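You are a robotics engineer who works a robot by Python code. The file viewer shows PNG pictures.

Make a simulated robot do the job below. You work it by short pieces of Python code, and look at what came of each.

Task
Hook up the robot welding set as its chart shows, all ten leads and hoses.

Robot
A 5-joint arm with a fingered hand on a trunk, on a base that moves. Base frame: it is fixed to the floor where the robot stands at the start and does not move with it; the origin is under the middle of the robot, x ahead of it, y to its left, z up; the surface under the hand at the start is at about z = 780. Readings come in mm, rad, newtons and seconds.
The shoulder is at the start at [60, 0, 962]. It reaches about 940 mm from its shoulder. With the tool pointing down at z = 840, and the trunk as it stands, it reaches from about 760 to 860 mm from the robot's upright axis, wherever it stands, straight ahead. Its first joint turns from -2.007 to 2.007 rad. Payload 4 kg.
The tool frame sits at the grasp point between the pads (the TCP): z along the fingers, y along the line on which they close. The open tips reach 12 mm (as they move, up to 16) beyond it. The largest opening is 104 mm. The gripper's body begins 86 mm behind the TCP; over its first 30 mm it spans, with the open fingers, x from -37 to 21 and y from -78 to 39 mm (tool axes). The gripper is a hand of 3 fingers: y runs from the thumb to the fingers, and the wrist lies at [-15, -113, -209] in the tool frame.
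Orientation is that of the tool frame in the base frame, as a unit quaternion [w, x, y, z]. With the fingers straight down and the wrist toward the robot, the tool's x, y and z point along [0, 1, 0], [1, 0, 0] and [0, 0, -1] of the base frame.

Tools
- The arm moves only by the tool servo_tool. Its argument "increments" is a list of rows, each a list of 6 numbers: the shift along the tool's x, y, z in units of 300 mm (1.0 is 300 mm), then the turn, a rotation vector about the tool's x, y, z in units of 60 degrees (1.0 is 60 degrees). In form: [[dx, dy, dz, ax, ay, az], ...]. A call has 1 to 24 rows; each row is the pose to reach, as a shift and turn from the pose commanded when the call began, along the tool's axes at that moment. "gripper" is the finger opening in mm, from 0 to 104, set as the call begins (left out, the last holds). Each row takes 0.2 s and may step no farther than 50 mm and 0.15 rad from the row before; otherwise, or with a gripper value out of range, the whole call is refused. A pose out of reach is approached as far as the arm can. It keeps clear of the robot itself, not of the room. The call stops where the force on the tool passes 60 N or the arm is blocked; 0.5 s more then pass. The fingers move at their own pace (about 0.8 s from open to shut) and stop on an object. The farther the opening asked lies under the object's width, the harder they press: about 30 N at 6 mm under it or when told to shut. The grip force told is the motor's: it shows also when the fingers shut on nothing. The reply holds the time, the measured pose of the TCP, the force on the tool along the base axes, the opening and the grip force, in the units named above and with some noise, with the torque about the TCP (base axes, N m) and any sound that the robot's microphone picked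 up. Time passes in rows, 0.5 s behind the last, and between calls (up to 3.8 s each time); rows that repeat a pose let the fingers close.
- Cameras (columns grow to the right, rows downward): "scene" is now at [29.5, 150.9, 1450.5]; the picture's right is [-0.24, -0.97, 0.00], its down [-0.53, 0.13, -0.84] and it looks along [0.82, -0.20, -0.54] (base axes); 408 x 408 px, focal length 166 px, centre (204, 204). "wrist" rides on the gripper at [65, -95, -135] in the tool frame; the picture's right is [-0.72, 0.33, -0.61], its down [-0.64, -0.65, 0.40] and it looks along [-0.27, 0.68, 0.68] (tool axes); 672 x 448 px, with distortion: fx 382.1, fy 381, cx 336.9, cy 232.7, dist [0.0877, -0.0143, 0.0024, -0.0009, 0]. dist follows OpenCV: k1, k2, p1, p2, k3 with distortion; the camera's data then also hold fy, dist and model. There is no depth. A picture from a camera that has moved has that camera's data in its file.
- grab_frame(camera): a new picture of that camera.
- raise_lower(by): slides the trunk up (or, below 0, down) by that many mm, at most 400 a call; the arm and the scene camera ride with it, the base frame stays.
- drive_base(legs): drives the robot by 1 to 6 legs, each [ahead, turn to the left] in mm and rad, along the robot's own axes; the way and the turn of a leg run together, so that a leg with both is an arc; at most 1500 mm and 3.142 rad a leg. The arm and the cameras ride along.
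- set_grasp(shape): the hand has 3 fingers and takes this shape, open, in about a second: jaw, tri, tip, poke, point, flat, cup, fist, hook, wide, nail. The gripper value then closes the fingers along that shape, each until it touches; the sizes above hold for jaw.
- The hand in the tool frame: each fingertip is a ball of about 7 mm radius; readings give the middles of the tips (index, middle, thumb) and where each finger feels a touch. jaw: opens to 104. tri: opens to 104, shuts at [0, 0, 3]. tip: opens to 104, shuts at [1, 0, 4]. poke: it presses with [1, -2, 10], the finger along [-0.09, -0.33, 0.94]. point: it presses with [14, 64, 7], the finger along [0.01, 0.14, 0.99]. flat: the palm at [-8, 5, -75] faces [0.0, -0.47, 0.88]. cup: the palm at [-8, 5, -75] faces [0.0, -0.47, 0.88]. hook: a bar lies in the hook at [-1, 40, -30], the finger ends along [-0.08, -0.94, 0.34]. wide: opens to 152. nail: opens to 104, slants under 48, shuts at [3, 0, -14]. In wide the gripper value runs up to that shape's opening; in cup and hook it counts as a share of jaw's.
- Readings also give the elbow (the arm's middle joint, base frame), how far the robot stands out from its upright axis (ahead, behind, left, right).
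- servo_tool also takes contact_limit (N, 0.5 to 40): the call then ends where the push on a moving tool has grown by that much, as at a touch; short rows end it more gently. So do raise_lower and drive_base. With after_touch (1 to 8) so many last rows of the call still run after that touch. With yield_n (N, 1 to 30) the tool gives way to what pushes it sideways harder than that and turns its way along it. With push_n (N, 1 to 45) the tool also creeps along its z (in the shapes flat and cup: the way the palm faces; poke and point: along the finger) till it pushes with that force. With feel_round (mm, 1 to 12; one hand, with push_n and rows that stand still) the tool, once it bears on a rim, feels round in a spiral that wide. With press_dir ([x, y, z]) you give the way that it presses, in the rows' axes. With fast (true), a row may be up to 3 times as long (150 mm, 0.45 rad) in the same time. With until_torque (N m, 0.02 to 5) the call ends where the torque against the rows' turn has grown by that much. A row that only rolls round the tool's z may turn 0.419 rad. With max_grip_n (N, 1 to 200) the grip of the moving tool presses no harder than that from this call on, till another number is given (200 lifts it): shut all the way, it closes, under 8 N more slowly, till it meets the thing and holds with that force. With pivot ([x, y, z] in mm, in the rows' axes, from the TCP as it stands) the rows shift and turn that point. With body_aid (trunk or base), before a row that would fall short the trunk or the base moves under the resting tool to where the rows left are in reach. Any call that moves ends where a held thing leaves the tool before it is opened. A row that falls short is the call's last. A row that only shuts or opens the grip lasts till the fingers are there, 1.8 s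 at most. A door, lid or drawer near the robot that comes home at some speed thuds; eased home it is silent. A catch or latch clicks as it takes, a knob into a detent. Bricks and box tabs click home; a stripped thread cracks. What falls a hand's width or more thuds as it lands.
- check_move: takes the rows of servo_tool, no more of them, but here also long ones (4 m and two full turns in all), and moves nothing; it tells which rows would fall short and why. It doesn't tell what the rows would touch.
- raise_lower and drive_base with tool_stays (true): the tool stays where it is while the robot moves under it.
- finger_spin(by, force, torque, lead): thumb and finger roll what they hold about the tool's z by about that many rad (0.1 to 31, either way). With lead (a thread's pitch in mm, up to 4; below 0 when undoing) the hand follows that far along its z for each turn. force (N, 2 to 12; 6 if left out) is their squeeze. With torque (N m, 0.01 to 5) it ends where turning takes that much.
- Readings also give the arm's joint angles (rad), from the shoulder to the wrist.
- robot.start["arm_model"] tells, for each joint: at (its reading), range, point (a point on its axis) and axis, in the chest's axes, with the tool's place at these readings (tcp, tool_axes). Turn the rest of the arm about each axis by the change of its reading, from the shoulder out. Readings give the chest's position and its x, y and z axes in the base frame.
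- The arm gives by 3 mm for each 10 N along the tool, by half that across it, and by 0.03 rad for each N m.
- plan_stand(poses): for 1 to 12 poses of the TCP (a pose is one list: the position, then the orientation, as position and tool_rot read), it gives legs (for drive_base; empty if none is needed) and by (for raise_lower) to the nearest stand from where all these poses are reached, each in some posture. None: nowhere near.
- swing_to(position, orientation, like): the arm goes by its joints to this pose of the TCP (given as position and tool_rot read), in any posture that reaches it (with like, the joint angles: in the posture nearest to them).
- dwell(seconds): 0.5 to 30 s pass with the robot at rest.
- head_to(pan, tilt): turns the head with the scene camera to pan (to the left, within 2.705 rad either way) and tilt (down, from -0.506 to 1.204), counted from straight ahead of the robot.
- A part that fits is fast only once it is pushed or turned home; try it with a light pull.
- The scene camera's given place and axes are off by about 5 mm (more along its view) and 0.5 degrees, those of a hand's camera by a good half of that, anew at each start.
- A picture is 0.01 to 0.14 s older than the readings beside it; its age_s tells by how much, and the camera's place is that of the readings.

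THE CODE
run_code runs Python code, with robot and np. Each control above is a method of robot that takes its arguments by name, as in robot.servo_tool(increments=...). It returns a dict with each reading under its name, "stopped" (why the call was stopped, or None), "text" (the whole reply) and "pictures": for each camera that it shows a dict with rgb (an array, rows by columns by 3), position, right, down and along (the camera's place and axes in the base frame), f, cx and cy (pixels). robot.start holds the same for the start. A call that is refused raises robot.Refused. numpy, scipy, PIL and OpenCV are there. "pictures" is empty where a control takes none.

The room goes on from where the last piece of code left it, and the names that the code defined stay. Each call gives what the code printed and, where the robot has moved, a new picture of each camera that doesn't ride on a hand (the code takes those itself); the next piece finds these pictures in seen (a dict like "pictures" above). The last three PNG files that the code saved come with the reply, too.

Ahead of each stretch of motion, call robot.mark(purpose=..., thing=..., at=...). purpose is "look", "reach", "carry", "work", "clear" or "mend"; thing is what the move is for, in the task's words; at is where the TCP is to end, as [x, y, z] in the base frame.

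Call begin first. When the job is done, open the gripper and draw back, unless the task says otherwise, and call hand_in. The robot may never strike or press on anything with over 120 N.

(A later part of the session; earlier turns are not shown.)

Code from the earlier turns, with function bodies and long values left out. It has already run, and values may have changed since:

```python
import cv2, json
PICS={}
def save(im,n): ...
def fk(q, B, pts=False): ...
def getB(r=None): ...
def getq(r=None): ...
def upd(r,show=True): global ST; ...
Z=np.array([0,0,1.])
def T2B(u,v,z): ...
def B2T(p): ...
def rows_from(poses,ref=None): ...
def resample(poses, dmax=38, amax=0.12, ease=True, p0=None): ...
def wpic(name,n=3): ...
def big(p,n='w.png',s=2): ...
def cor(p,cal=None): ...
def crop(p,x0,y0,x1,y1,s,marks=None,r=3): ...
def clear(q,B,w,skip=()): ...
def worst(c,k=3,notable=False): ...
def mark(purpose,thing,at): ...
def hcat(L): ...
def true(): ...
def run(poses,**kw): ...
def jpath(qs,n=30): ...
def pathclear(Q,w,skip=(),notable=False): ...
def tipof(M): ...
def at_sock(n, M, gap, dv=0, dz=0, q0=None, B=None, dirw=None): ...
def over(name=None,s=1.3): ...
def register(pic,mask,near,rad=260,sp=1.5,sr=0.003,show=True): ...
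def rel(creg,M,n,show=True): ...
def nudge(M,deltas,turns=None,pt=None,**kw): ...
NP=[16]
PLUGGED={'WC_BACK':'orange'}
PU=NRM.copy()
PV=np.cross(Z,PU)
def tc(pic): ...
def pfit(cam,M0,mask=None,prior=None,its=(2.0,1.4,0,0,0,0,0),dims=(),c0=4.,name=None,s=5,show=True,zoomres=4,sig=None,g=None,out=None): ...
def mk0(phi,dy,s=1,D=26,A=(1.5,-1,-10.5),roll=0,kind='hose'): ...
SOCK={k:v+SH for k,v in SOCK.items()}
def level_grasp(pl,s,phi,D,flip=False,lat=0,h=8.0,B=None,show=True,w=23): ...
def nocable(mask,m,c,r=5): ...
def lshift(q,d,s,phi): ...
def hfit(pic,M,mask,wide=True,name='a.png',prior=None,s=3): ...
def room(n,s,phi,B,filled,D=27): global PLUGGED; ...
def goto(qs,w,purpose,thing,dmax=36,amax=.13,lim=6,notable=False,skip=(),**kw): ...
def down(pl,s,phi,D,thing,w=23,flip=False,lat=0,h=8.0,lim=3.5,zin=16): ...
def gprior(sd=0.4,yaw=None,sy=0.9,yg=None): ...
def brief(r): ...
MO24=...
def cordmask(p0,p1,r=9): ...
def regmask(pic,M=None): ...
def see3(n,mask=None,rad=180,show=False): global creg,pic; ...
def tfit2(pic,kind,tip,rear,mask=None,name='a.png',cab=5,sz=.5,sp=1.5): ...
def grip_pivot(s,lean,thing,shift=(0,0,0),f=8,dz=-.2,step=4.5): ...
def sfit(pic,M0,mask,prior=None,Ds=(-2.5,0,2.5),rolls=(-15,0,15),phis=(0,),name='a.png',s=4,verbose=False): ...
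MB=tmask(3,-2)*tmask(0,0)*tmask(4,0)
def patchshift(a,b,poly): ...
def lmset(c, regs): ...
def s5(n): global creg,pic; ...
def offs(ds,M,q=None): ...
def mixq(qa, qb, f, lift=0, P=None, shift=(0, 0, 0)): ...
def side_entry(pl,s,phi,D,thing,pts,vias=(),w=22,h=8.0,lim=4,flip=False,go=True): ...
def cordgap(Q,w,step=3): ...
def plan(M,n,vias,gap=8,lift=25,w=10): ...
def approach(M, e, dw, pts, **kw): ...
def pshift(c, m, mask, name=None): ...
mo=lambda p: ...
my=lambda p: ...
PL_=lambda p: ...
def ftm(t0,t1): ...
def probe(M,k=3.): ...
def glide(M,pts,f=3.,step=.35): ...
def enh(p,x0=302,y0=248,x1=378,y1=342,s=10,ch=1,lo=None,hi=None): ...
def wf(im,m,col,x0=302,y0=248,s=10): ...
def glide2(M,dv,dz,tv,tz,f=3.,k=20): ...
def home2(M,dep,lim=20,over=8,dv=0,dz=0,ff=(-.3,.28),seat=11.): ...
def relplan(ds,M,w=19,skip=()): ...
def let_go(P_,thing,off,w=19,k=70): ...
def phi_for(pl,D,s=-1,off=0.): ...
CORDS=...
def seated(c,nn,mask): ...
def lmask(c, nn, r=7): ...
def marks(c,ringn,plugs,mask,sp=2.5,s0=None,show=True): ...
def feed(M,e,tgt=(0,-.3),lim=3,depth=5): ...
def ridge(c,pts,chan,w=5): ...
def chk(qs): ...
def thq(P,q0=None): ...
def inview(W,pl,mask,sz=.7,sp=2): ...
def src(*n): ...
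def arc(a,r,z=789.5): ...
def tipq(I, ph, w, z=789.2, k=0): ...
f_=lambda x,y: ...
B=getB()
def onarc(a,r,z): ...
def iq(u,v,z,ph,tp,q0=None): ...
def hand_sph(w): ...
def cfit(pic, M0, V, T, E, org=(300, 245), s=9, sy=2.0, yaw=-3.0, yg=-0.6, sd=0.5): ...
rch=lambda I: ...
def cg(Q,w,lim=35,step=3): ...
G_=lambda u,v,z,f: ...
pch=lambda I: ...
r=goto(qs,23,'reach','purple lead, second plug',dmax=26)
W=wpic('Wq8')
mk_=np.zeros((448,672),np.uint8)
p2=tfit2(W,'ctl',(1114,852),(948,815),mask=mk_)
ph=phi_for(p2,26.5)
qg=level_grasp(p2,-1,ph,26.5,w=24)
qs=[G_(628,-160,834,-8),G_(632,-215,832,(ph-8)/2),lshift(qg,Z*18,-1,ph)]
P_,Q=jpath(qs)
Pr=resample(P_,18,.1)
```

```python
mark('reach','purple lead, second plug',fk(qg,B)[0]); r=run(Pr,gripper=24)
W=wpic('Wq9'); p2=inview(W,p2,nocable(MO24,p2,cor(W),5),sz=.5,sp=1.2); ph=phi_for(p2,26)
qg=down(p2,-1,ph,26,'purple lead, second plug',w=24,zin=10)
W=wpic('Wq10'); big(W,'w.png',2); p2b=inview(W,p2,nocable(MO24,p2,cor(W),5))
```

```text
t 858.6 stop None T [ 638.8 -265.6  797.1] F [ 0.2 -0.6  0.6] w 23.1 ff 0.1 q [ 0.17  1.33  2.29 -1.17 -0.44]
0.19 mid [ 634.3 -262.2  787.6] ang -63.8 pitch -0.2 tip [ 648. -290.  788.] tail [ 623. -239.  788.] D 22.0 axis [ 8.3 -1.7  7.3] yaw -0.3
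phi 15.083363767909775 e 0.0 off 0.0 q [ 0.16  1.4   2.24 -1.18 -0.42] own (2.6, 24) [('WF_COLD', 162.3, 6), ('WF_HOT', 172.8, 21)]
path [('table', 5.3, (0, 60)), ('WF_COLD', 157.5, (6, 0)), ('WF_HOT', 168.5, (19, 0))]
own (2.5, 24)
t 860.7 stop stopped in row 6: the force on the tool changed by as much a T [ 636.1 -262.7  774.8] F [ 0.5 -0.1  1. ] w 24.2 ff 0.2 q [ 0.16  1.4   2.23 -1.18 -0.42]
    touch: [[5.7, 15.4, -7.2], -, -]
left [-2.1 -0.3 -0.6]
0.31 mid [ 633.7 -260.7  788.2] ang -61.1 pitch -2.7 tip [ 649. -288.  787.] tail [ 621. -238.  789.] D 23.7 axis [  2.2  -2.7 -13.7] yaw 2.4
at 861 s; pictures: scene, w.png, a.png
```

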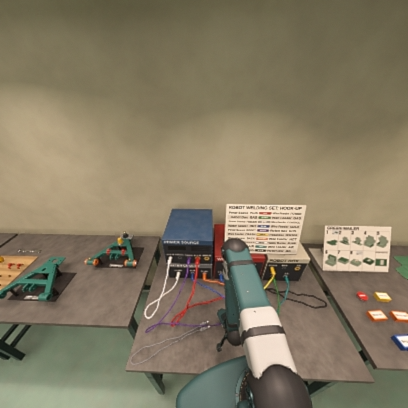

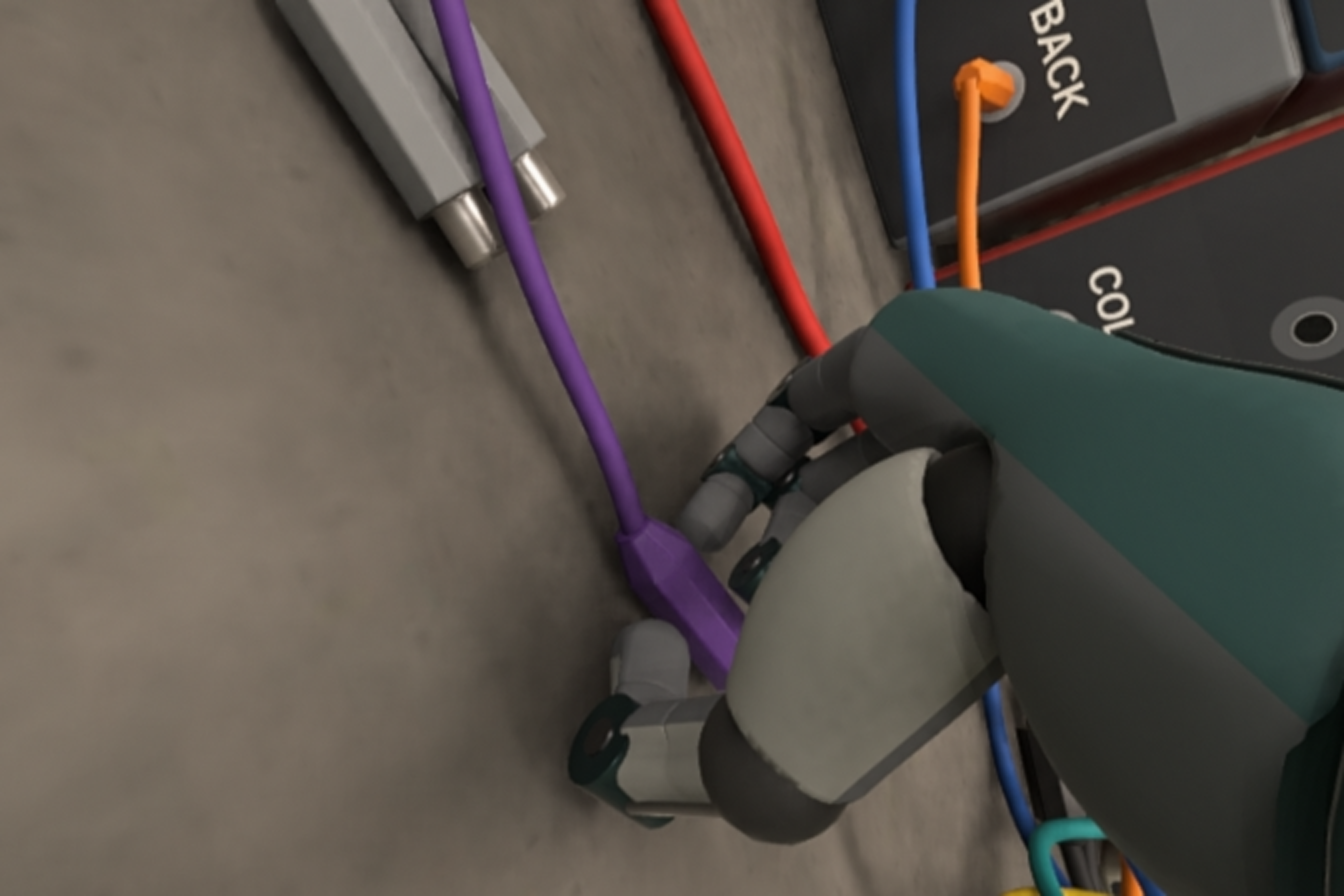

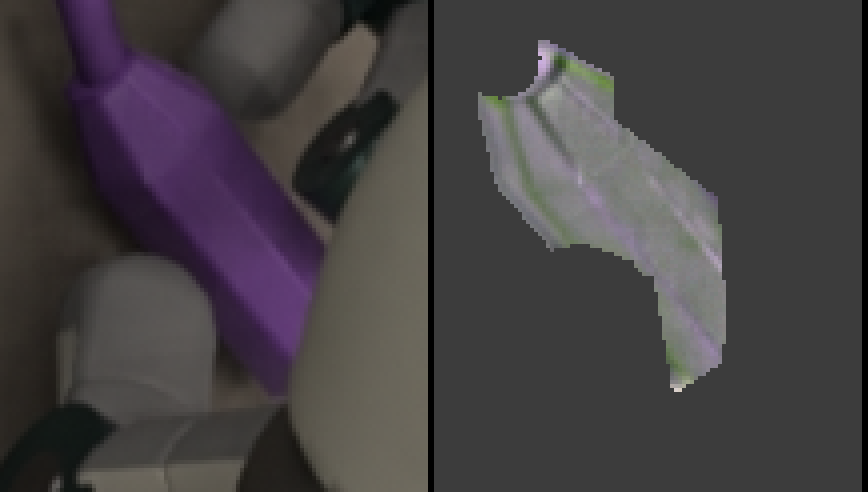

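```python
n='RB_BUS'; print([(ph_,room(n,-1,ph_,B,list(PLUGGED),27)) for ph_ in (15,22,28,35)])
grip_pivot(-1,35,'purple lead, second plug',shift=T2B(3,0,0),dz=.2)
W=wpic('Wq11'); big(W,'w.png',2); MT_=MB*cordmask((645,525),(610,380),7)
M=sfit(W,mk0(26,-.05,-1,27,A=(2.3,-.7,-15),kind='ctl'),MT_,prior=gprior(sd=.2,sy=1,yg=-.6,yaw=-3),phis=(-5,0,5))
q,e_=at_sock(n,M,-11.3); print(q.round(2),worst(clear(q,B,10),3),cg([q],10))
```

```text
[(15, (np.float64(2.8419115808625714e-13), [('RB_SENSOR', -0.1, 9), ('RB', 6.0, 36)], np.float64(-44.178975960584836))), (22, (np.float64(1.3486526071969443e-12), [('RB_SENSOR', -2.1, 22), ('RB', 12.0, 19)], np.float64(-48.36731429266215))), (28, (np.float64(3.7556962158138993e-13), [('RB_SENSOR', -6.3, 23), ('RB', 14.4, 19)], np.float64(-52.496215272348515))), (35, (np.float64(7.62443898843306e-14), [('RB_SENSOR', -10.9, 23), ('RB', 17.2, 19)], np.float64(-58.07103525453587)))]
t 862.2 stop None T [ 635.8 -261.7  775.6] F [-0.8 -0.4  0.5] w 11.8 ff 3.2 q [ 0.16  1.4   2.24 -1.18 -0.42]
    touch: [[4.3, 6.9, -13.8], -, [3.2, -8.0, -15.3]]
t 863.7 stop None T [ 643.4 -262.7  776.9] F [-0.4 -0.6  3.6] w 11.8 ff 7.6 q [ 0.12  1.51  2.22 -1.44 -0.86]
    touch: [[2.8, 7.6, -11.6], -, [4.0, -8.6, -15.5]]
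t 864.8 stop None T [ 641.2 -262.8  778.2] F [-1.  -0.   2.7] w 9.9 ff 30.2 q [ 0.12  1.51  2.22 -1.44 -0.86]
    touch: [[2.4, 7.0, -13.3], -, [1.9, -7.5, -16.1]]
    [(np.float64(0.29), [-34.2, -1.8, -3.2]), (np.float64(0.29), [-33.9, -1.5, -3.1]), (np.float64(0.29), [-34.2, -1.7, -3.1]), (np.float64(0.29), [-33.8, -1.4, -3.1])]
   cost 0.3   A [  2.2  -0.5 -15.9] D 27.3 phi 19.3 yaw -3.2 tip [-34.2  -1.7  -3.2]
[ 0.76  1.14  1.38  0.34 -2.3 ] [('RB_SENSOR', 0.8, 22), ('RB', 10.7, 19), ('chart', 44.5, 46)] {'y2': ((7.0, 10), 0)}
at 865 s; pictures: scene, w.png, a.png
```

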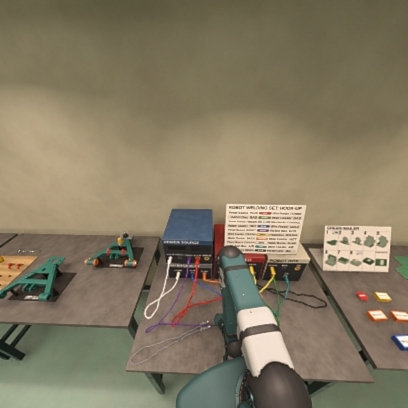

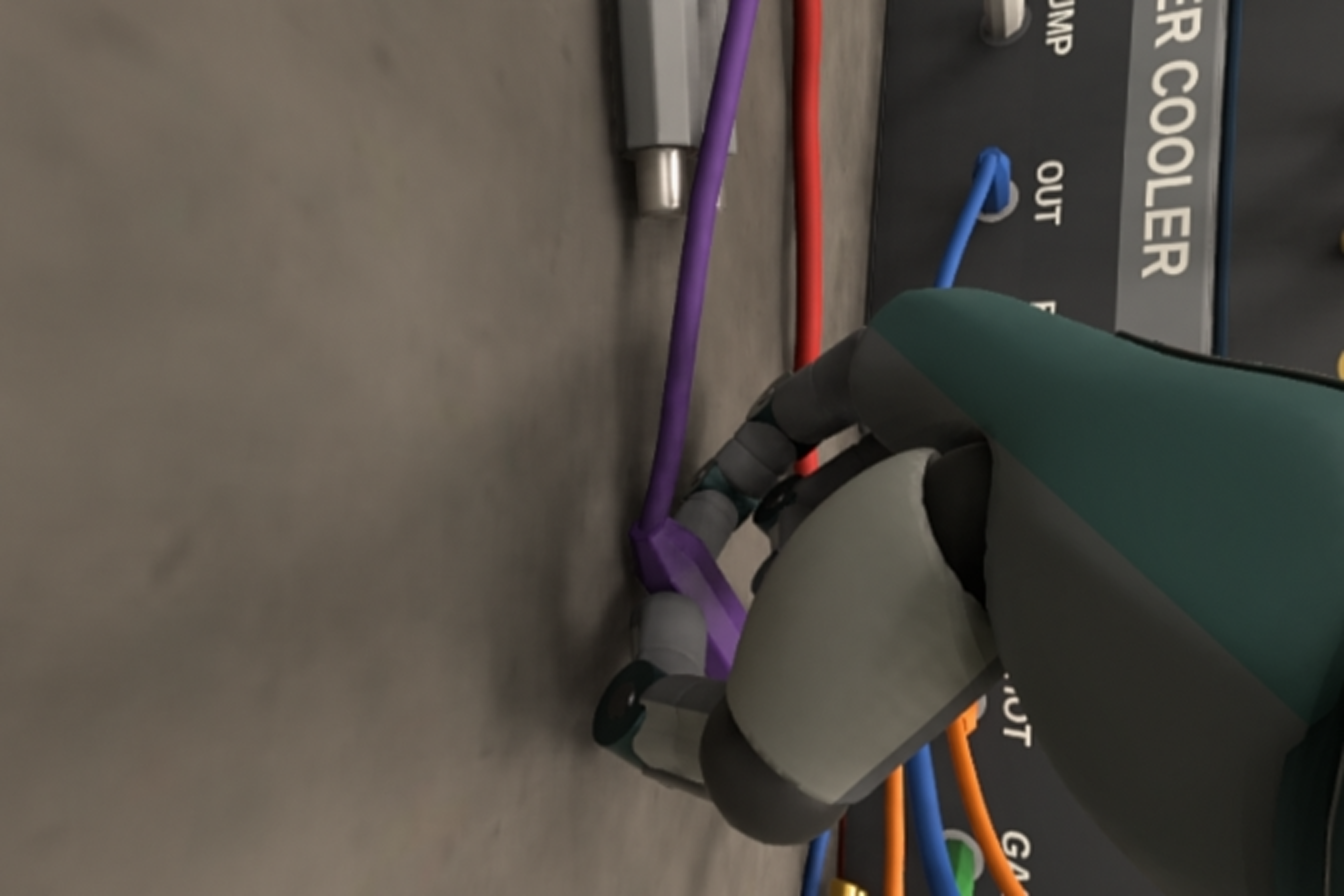

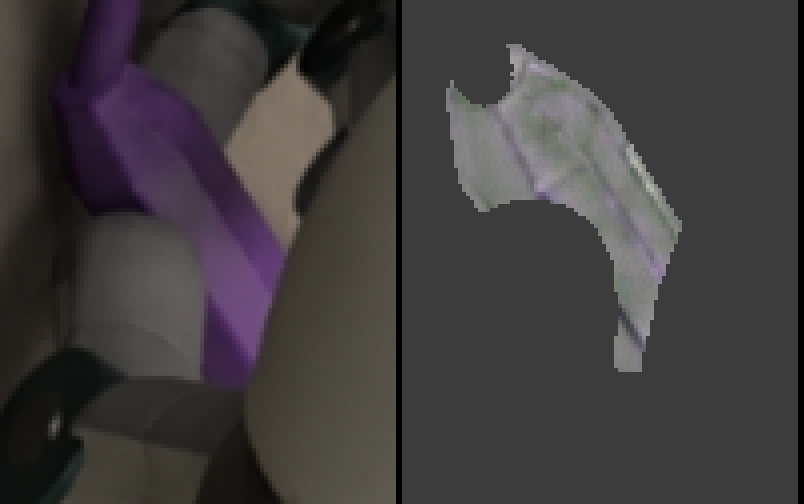

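```python
CORDS['y2']=([(835,-547,917),(805,-505,905),(770,-445,890),(745,-410,870)],3); CORDS['yarch']=([(835,-421,917),(800,-425,925),(765,-420,900),(745,-405,860)],3)
qa=getq(); qe,e=at_sock(n,M,25,dz=18,dv=-3)
qs=[mixq(qa,qe,.03,P=(640,-258,830)),mixq(qa,qe,.3,P=(650,-275,945)),mixq(qa,qe,.6,P=(670,-390,1010)),mixq(qa,qe,.85,P=(715,-510,1000))]
P_,Q=jpath(qs); print(pathclear(Q[10:],11),cg(Q,11),Q.max(0).round(2)); Pr=resample(P_,26,.12); print(len(Pr)); print(robot.check_move(increments=rows_from(Pr,true()))['text'][:100])
mark('carry','purple lead, second plug, to Robot Box BUS',fk(qe,B)[0]); r=run(Pr)
W=wpic('Wq12'); big(W,'w.png',2); S=over('Sx15')
```

```text
mix err 4.3
[('table', 26.6, (0, 0)), ('WF_CRASH', 131.6, (19, 110)), ('RB_SENSOR', 134.7, (0, 110))] {} [ 0.69  1.51  2.56 -0.08 -0.86]
19
every row is in reach
fingertips at the last pose, as now bent (base frame): [[825.0, -289.0, 989.0]
t 869.0 stop None T [ 722.4 -518.8  989.9] F [ 0.2 -0.7  0.5] w 9.1 ff 13.6 q [ 0.69  0.65  2.2  -0.09 -2.11]
    touch: [[5.5, 6.4, -12.4], -, [4.1, -8.4, -15.1]]
at 869 s; pictures: scene, w.png, o2.png
```

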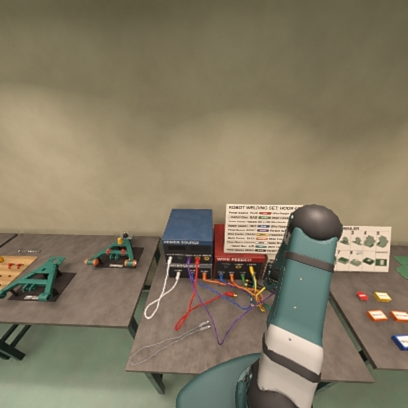

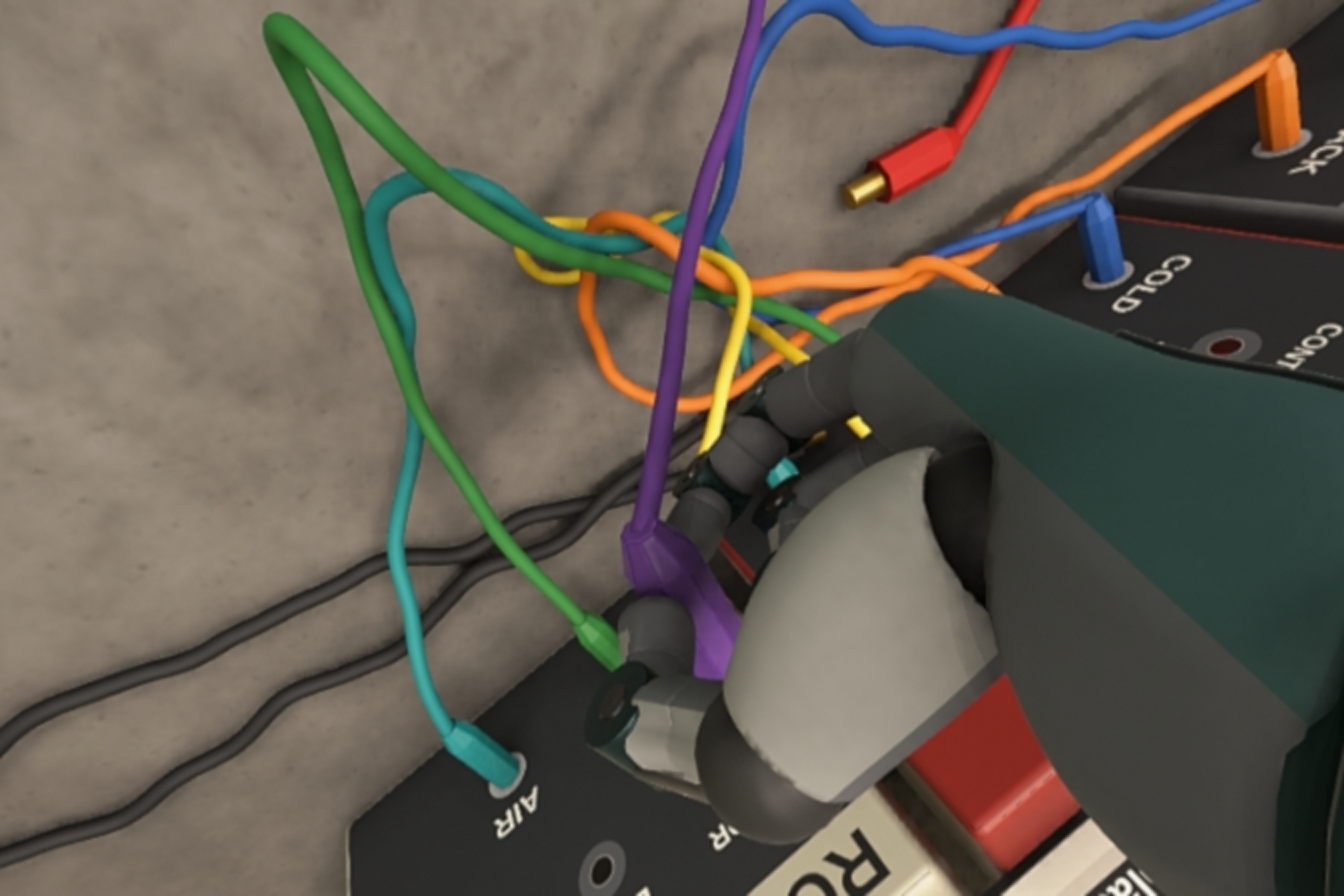

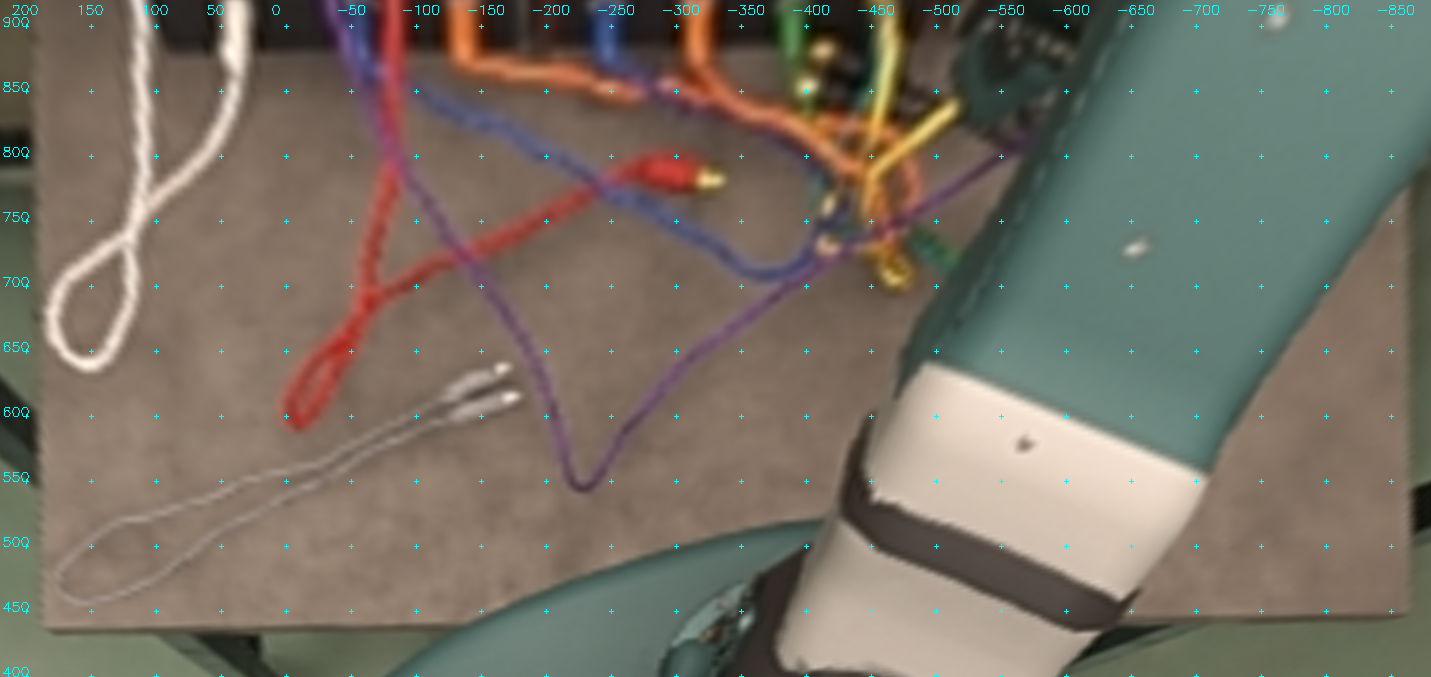

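```python
P2,Q2=jpath([mixq(qa,qe,1,P=(775,-600,965)),qe]); print(pathclear(Q2,10),cg(Q2,10)); r=run(resample(P2,20,.08))
pic=wpic('Wq13',5); big(pic,'w.png',2); MT_=MB*cordmask((642,520),(665,380),7)
M=sfit(pic,M,MT_,prior=gprior(sd=.2,sy=2,yg=-.6,yaw=-3.5),phis=(-4,0,4))
c=cor(pic); mh=regmask(pic,M); cr=register(pic,mh,SOCK[n],rad=200); p,R,e=rel(cr,M,n)
creg=marks(dict(c,position=cr['position']),['RB_JIG'],[],mh,sp=1.); rel(creg,M,n)
q,e_=at_sock(n,M,-11.3); print(worst(clear(q,B,10),3))
```

```text
[('RB_SENSOR', 20.6, (21, 60)), ('RB', 47.1, (19, 60)), ('RB_GAS', 72.2, (2, 60))] {'y2': ((24.1, 21), 60)}
t 871.4 stop None T [ 822.9 -632.   923.9] F [ 0.5  0.5 -0.8] w 9.5 ff 13.3 q [ 0.8   1.04  1.56  0.27 -2.33]
    touch: [[4.3, 7.3, -13.1], -, [3.5, -8.4, -15.0]]
    [(np.float64(0.35), [-32.7, -1.3, 0.9]), (np.float64(0.35), [-32.7, -1.4, 0.8]), (np.float64(0.35), [-33.0, -1.5, 0.5]), (np.float64(0.35), [-32.7, -1.3, 0.8])]
   cost 0.35   A [  3.3  -0.6 -12.9] D 27.4 phi 20.6 yaw -2.6 tip [-32.9  -1.5   0.7]
reg [ 2.4 -1.3  1.6] [-0.01  0.04 -0.14] sd [0.3 0.1 0.2] 1773 5.1
   tip(depth,left,up) [-24.3  -8.4  15.6] dir [-1.1 -1.5]
    [('rRB_JIG', [-0.0, -0.0, -0.0])] shift [-0.07 -0.09 -0.03] sd [0.76 0.31 0.7 ]
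   tip(depth,left,up) [-24.2  -8.2  15.7] dir [-1.  -1.5]
[('RB_SENSOR', -0.2, 22), ('RB', 11.2, 19), ('chart', 47.5, 46)]
at 871 s; pictures: scene, w.png, a.png
```

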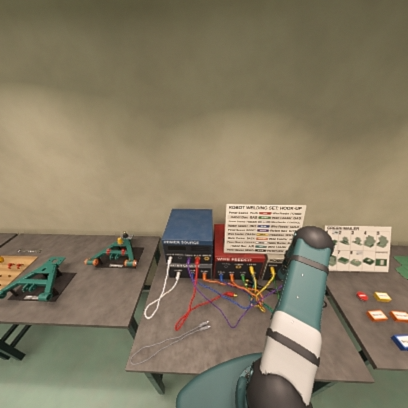

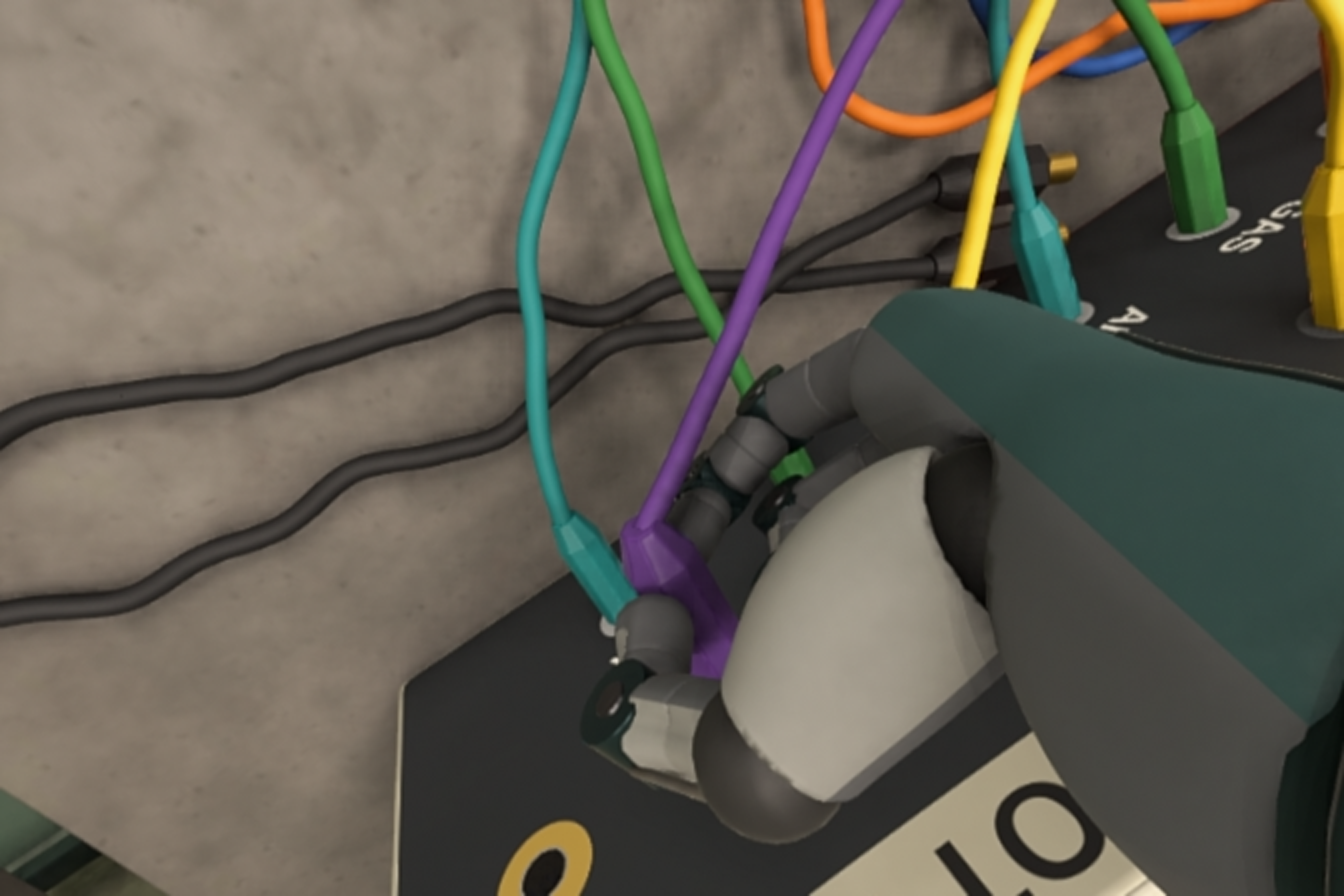

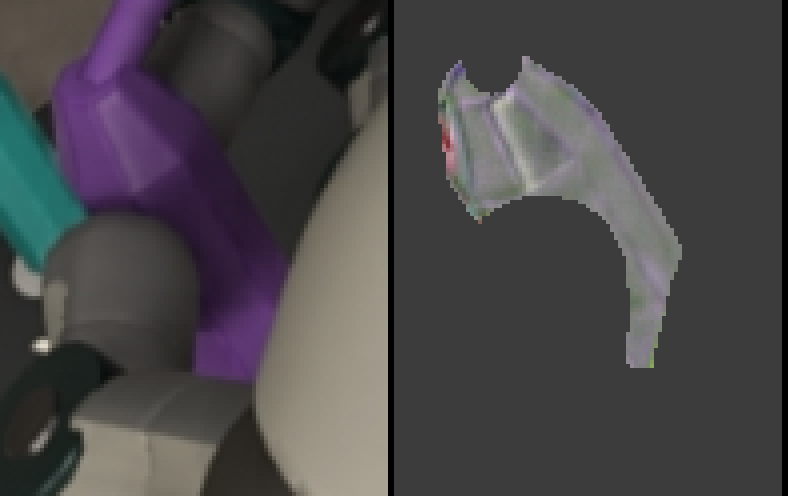

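```python
p,R,e=rel(creg,M,n); SHB=creg['position']-c['position']; REF=[pic,M]; d=R@M[1]; dw=np.degrees([d@PV,d[2]])
r=approach(M,e,dw+[0,1.5],[(-11,-1.5,4),(-5,0,-.5)])
M_,e,dw=see3(n,rad=190,show=True); big(pic,'w.png',2); rel(creg,M,n)
cg_=marks(dict(cor(pic),position=creg['position']),['RB_JIG'],[],regmask(pic,M),sp=1.)
Mh=hfit(pic,M,MT_,wide=False,prior=gprior(sd=.2,sy=2,yg=-.6,yaw=-3.5),name='a.png'); rel(creg,Mh,n)
```

```text
tip(depth,left,up) [-24.2  -8.2  15.7] dir [-1.  -1.5]
t 873.0 stop None T [ 842.5 -623.6  906.5] F [ 0.2 -0.3 -0.8] w 9.5 ff 13.3 q [ 0.77  1.1   1.47  0.28 -2.32]
    touch: [[5.8, 6.4, -14.0], -, [3.3, -9.3, -14.3]]
   track [ 0.05  0.23  0.25 -1.  ] res 0.79 tip [-32.8  -1.5   1.1]
reg [ 1.4 -1.5  1.8] [ 0.01 -0.09 -0.02] sd [0.1 0.1 0.1] 1275 3.9
   tip(depth,left,up) [-5.1  0.4 -1.9] dir [ 0.1 -1.5]
   tip(depth,left,up) [-5.1  0.7 -1.7] dir [ 0.3 -1.4]
    [('rRB_JIG', [0.0, 0.0, 0.0])] shift [0.46 0.24 0.33] sd [0.76 0.34 0.69]
   cost 0.3   A [  3.3  -0.7 -13.1] D 27.2 phi 20.4 yaw -2.9 tip [-32.8  -1.7   0.3]
   tip(depth,left,up) [-5.4  0.7 -1.3] dir [ 0.2 -1. ]
at 873 s; pictures: scene, w.png, a.png
```

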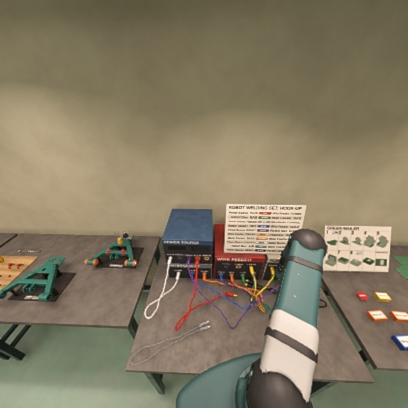

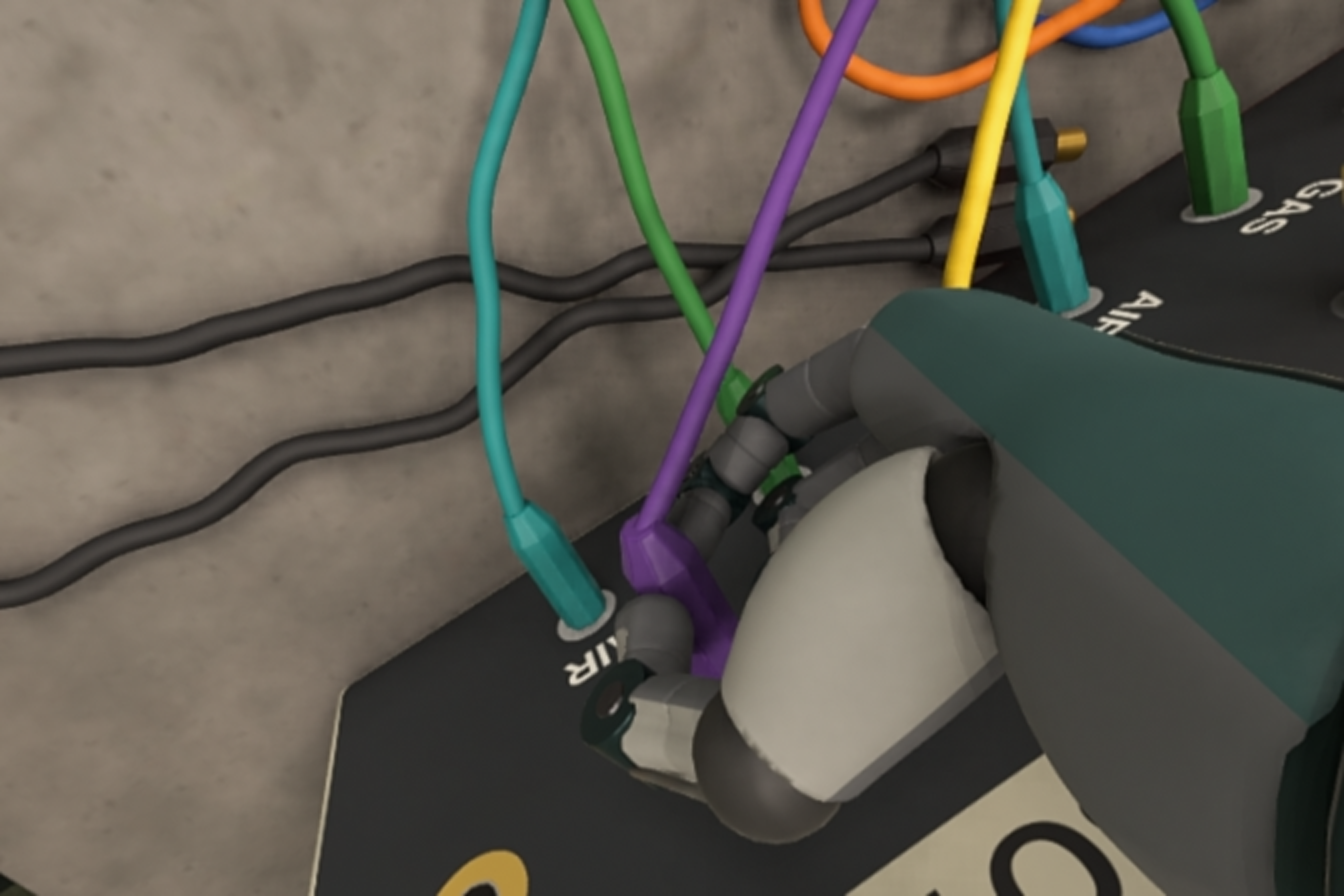

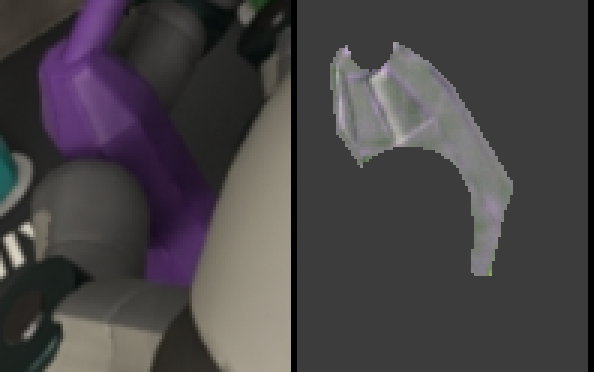

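```python
mark('work','purple lead, second plug, into BUS',SOCK[n]-PU*20)
p,R,e=rel(creg,M,n); p0=true()[0]; r=feed(M,e,(0,-1.2),lim=4,depth=6); print(B2T(true()[0]-p0).round(1)); M_,e,dw=see3(n,rad=190,show=True)
```

```text
tip(depth,left,up) [-5.1  0.7 -1.7] dir [ 0.3 -1.4]
t 875.8 stop stopped in row 12: the force on the tool changed by as much  T [ 848.9 -622.3  908.9] F [-2.7  0.4 -1.6] w 9.4 ff 22.6 q [ 0.77  1.12  1.44  0.3  -2.32]
    touch: [[2.4, 7.0, -12.5], -, [4.4, -8.9, -15.0]]
[5.9 0.7 2.1]
   track [-1.45 -0.48  2.98 -5.68] res 1.38 tip [-30.9  -1.7   1.6]
reg [ 2.5 -1.8  0. ] [-0.05 -0.08 -0.14] sd [0.1 0.1 0.1] 1865 5.1
   tip(depth,left,up) [ 0.3 -0.1 -2.2] dir [-2.1 -3.1]
at 876 s; pictures: scene
```

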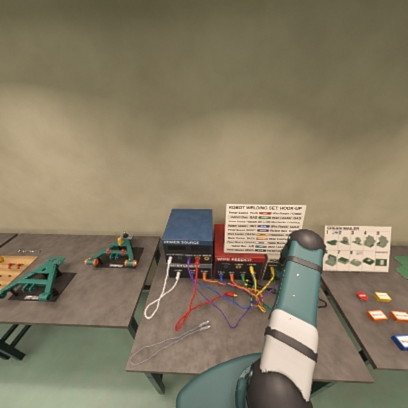

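```python
for yw in (-7,-5,-3,-1,1,3):
    m=M_
    for k in range(2): m,cost=pfit(tc(pic),m,MT_,prior=gprior(sd=.3,sy=.1,yg=-.6,yaw=yw),its=(1.4,1,0,0,0,0),show=False)
    p,R,e_=rel(creg,m,n,show=False); print(yw,round(cost,3),tipof(m).round(1),e_.round(1),np.degrees([(R@m[1])@PV,(R@m[1])[2]]).round(1))
save(hcat([crop(PICS['V%d'%(NP[0]-k)],300,245,390,355,8) for k in (1,0)]),'w.png')
```

```text
-7 0.29 [-32.5  -4.5  -0.6] [ 1.2 -0.1  1.6] [-3.2  1.5]
-5 0.282 [-31.8  -3.2   0.1] [0.7 0.1 0. ] [-3.  -0.9]
-3 0.281 [-31.   -1.9   0.8] [ 0.1  0.3 -1.6] [-2.9 -3.4]
-1 0.285 [-30.1  -0.6   1.4] [-0.5  0.5 -3.1] [-2.7 -5.8]
1 0.294 [-28.9   0.6   2.4] [-1.4  0.3 -4.8] [-2.9 -8.5]
3 0.301 [-27.7   1.8   3.1] [-2.4  0.3 -6.4] [ -2.9 -11.1]
at 876 s; pictures: w.png
```

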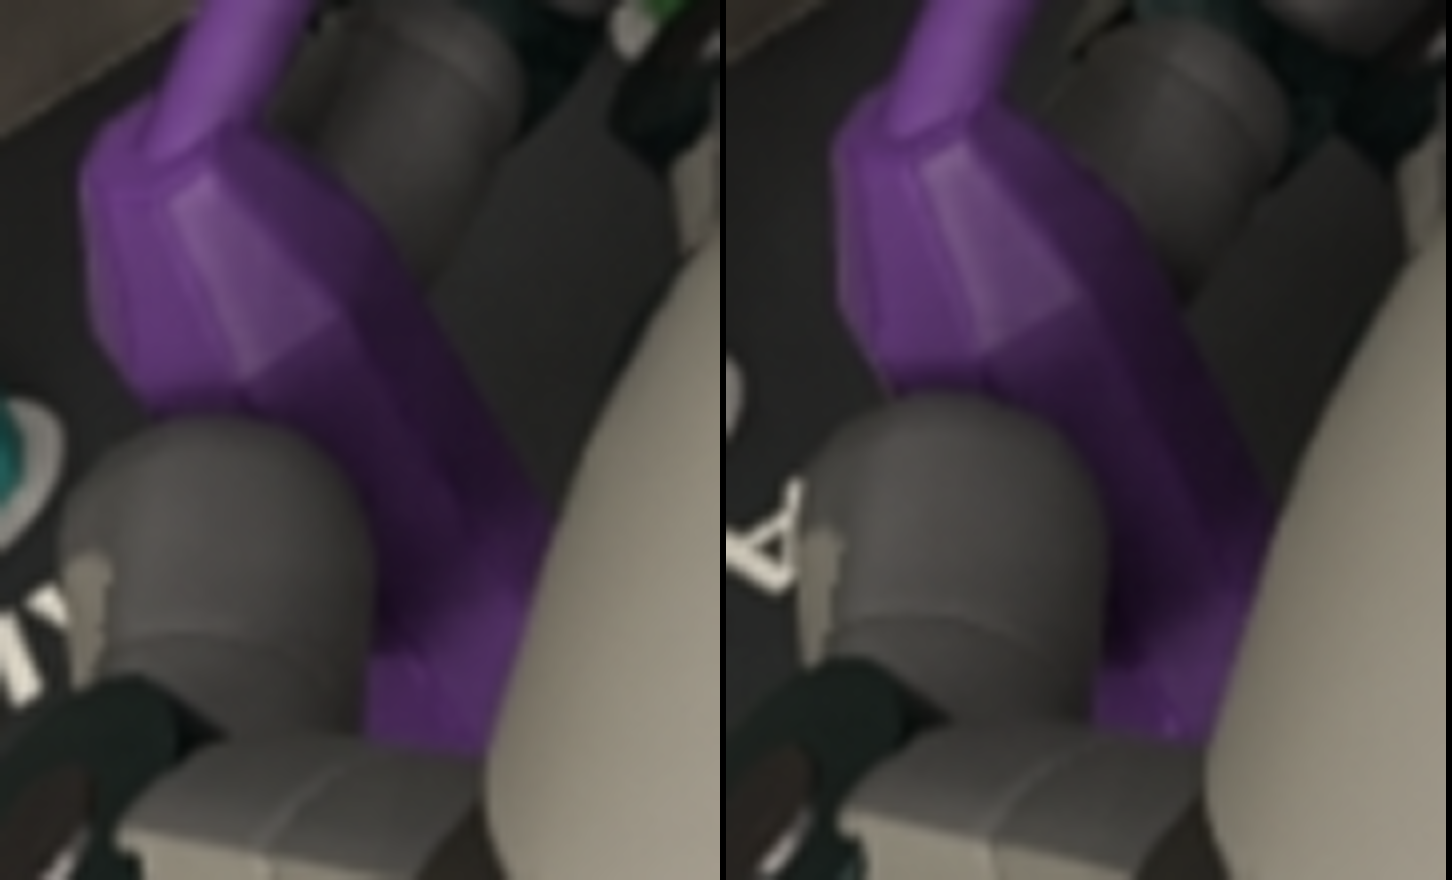

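```python
M=M_; p0=true()[0]; R0=fk(getq(),getB())[1]; r=nudge(M,[(0,0,0)]*8,push_n=6.5,press_dir=[float(x) for x in R0.T@PU]); print(B2T(true()[0]-p0).round(1),B2T(r['ft_force']).round(2),B2T(r['wrist_torque']).round(3)); M_,e,dw=see3(n,rad=190,show=True)
```

```text
t 877.8 stop None T [ 854.  -624.1  907.7] F [-3.4  1.3 -2.7] w 9.0 ff 29.7 q [ 0.76  1.13  1.42  0.32 -2.32]
    touch: [[3.5, 7.1, -11.5], -, [4.6, -7.6, -14.7]]
[ 5.3 -0.8  0.5] [-3.38  1.27 -2.7 ] [-0.021  0.037  0.02 ]
   track [-1.15 -0.78  2.03 -3.7 ] res 1.56 tip [-31.6  -1.5   0.8]
reg [ 2.  -1.7 -0.2] [ 0.03 -0.03 -0.08] sd [0.1 0.  0.1] 2199 5.6
   tip(depth,left,up) [ 5.5 -0.1 -1.6] dir [-1.3 -2.9]
at 878 s; pictures: scene
```

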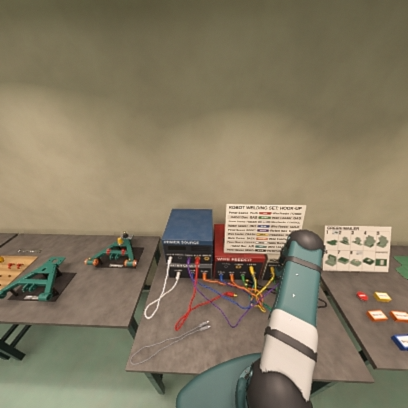

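```python
M=M_; r=home2(M,e[0],dv=.2,dz=-.8,ff=(-.08,.05),over=6.5)
```

```text
t 879.3 stop None T [ 862.5 -623.5  905.7] F [-14.   -1.   -2.3] w 9.1 ff 29.2 q [ 0.76  1.15  1.37  0.35 -2.31]
    touch: [[2.9, 7.0, -12.7], -, [5.5, -8.3, -15.2]]
    heard: snap
snap [-0.03 -0.12  0.19]
at 879 s; pictures: scene
```

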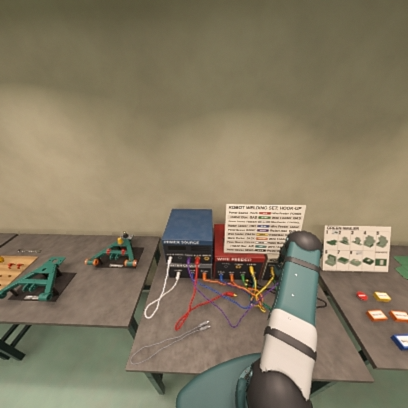

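```python
PLUGGED['RB_BUS']='purple'; W=wpic('Wq14'); big(W,'w.png',2); c=cor(W); S=over('Sx16')
for ds in ([(-6,2,4),(-14,8,18),(-30,10,50)],[(-7,1,3),(-17,5,14),(-34,6,48)]):
    qs,P_,Q=relplan(ds,REF[1],w=18); print([round(clear(x,B,18)['RB_BUS'][0],1) for x in Q[:100:10]],[round(clear(x,B,18)['RB_SENSOR'][0],1) for x in Q[:100:10]])
```

```text
{'RB_SENSOR': np.float64(-4.0), 'RB_BUS': np.float64(-5.6)} {'yarch': ((106.5, 36), 48), 'teal1': ((71.0, 1), 0), 'oloop': ((116.8, 6), 27), 'black': ((91.1, 2), 0), 'g2': ((51.0, 4), 0), 'g1': ((181.3, 36), 3), 'y2': ((3.0, 10), 0), 'blue': ((192.8, 11), 33), 'red1': ((416.5, 36), 81), 'redA': ((400.7, 41), 39), 'oback': ((274.1, 36), 6), 'white': ((575.9, 62), 0), 'pur1': ((453.2, 36), 81)}
[np.float64(-4.6), np.float64(-3.6), np.float64(-1.8), np.float64(1.5), np.float64(3.1), np.float64(5.7), np.float64(9.6), np.float64(14.8), np.float64(21.4), np.float64(29.2)] [np.float64(-3.1), np.float64(-2.4), np.float64(-1.0), np.float64(0.5), np.float64(2.3), np.float64(3.5), np.float64(7.5), np.float64(12.8), np.float64(19.6), np.float64(27.3)]
{'RB_SENSOR': np.float64(-4.0), 'RB_BUS': np.float64(-5.6)} {'yarch': ((107.3, 36), 51), 'teal1': ((70.9, 1), 3), 'oloop': ((116.4, 6), 30), 'black': ((91.0, 2), 3), 'g2': ((51.0, 4), 0), 'g1': ((181.3, 36), 3), 'y2': ((3.0, 10), 0), 'blue': ((191.6, 11), 45), 'red1': ((419.4, 61), 0), 'redA': ((401.2, 41), 42), 'oback': ((274.2, 36), 3), 'white': ((575.9, 62), 0), 'pur1': ((455.5, 61), 0)}
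[np.float64(-4.6), np.float64(-3.7), np.float64(-2.3), np.float64(0.1), np.float64(0.7), np.float64(2.5), np.float64(6.0), np.float64(11.4), np.float64(18.5), np.float64(27.3)] [np.float64(-3.1), np.float64(-2.4), np.float64(-1.3), np.float64(0.4), np.float64(2.2), np.float64(5.4), np.float64(9.4), np.float64(15.4), np.float64(22.5), np.float64(30.4)]
at 879 s; pictures: w.png, o2.png
```

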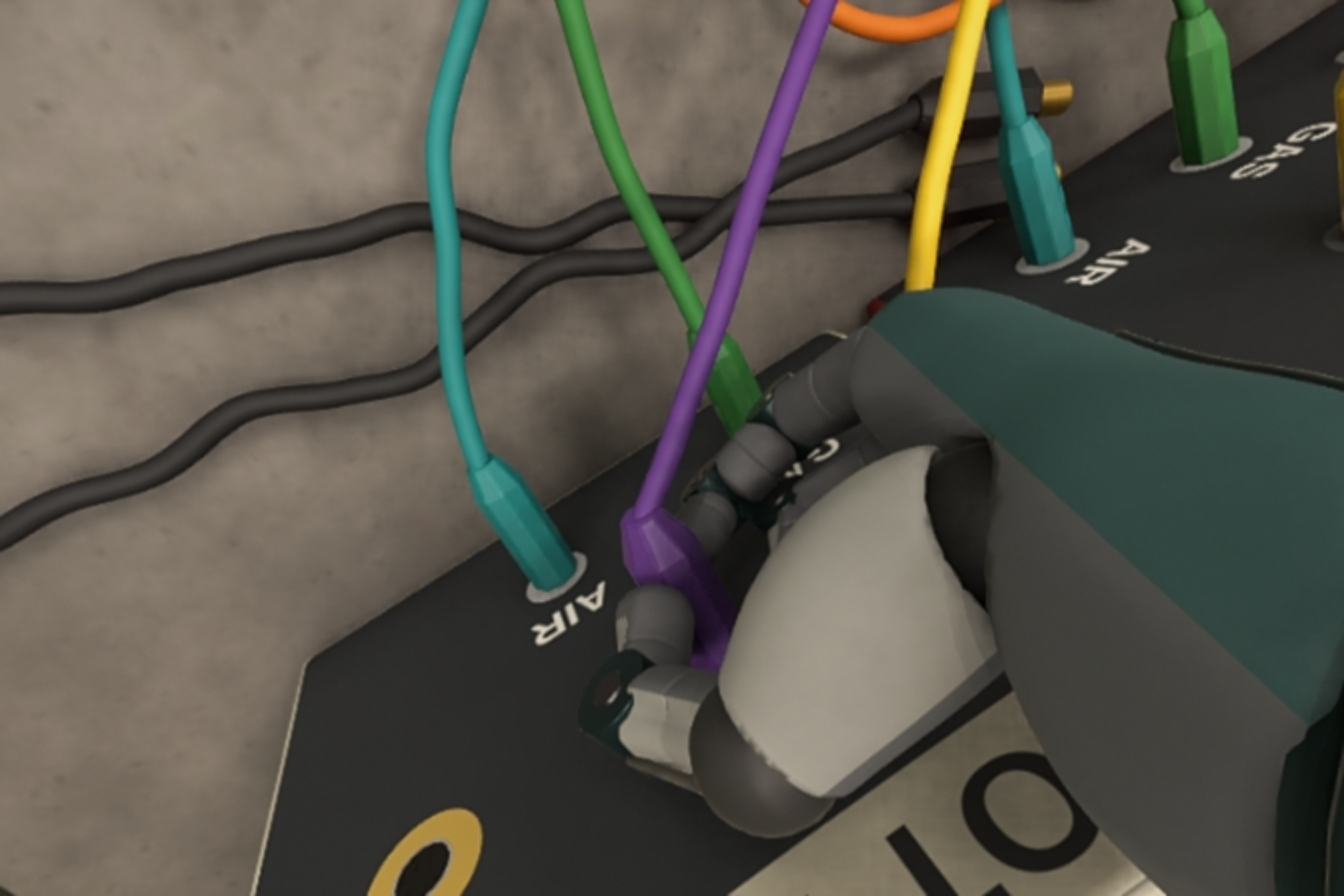

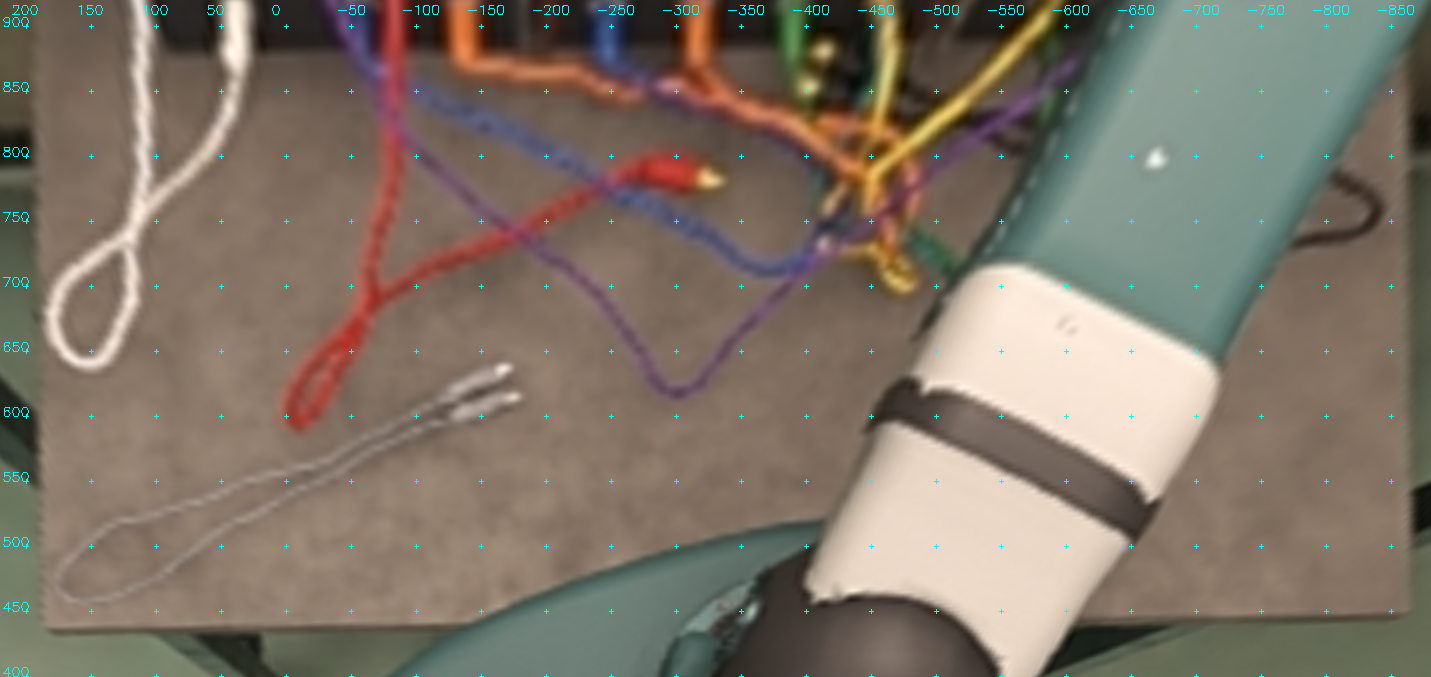

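```python
CORDS['pur2']=([(835,-617,917),(795,-555,915),(750,-490,905),(700,-420,890),(640,-350,860),(595,-295,840),(640,-255,860),(680,-200,900),(720,-130,945),(760,-85,972)],3)
ql=G_(762,-338,950,-6); qs=offs([(-6,2,4),(-14,8,18),(-30,10,50)],REF[1]); qs+=[mixq(qs[-1],ql,.25,P=(785,-560,1010)),mixq(qs[-1],ql,.75,P=(762,-410,1010)),ql]
P_,Q=jpath(qs); print(cg(Q,19),pathclear(Q[80:],19))
P1,Q1=jpath(qs[:3]); r=let_go(P1,'purple lead',-PU*4-Z*.5,w=18)
r=goto(qs[3:],27,'reach','red lead, second plug')
W=wpic('Ws0'); big(W,'w.png',2); S=over('Sx17')
```

```text
{'y2': ((3.0, 10), 0), 'pur2': ((7.0, 0), 15)} [('WF', 61.5, (6, 80)), ('RB', 70.0, (20, 0)), ('WF_CRASH', 75.2, (2, 93))]
t 881.5 stop None T [ 836.1 -613.   958.8] F [ 0.3 -0.4 -0.6] w 19.3 ff 0.0 q [ 0.76  0.97  1.57  0.32 -2.32]
path [('RB_SENSOR', 23.9, (2, 0)), ('RB_BUS', 28.4, (0, 0)), ('RB', 36.9, (19, 0))]
t 885.8 stop None T [ 762.  -340.5  932.2] F [-0.6  0.3 -0.7] w 27.3 ff 0.0 q [ 0.42  0.83  2.25 -0.59  0.17]
at 886 s; pictures: scene, w.png, o2.png
```

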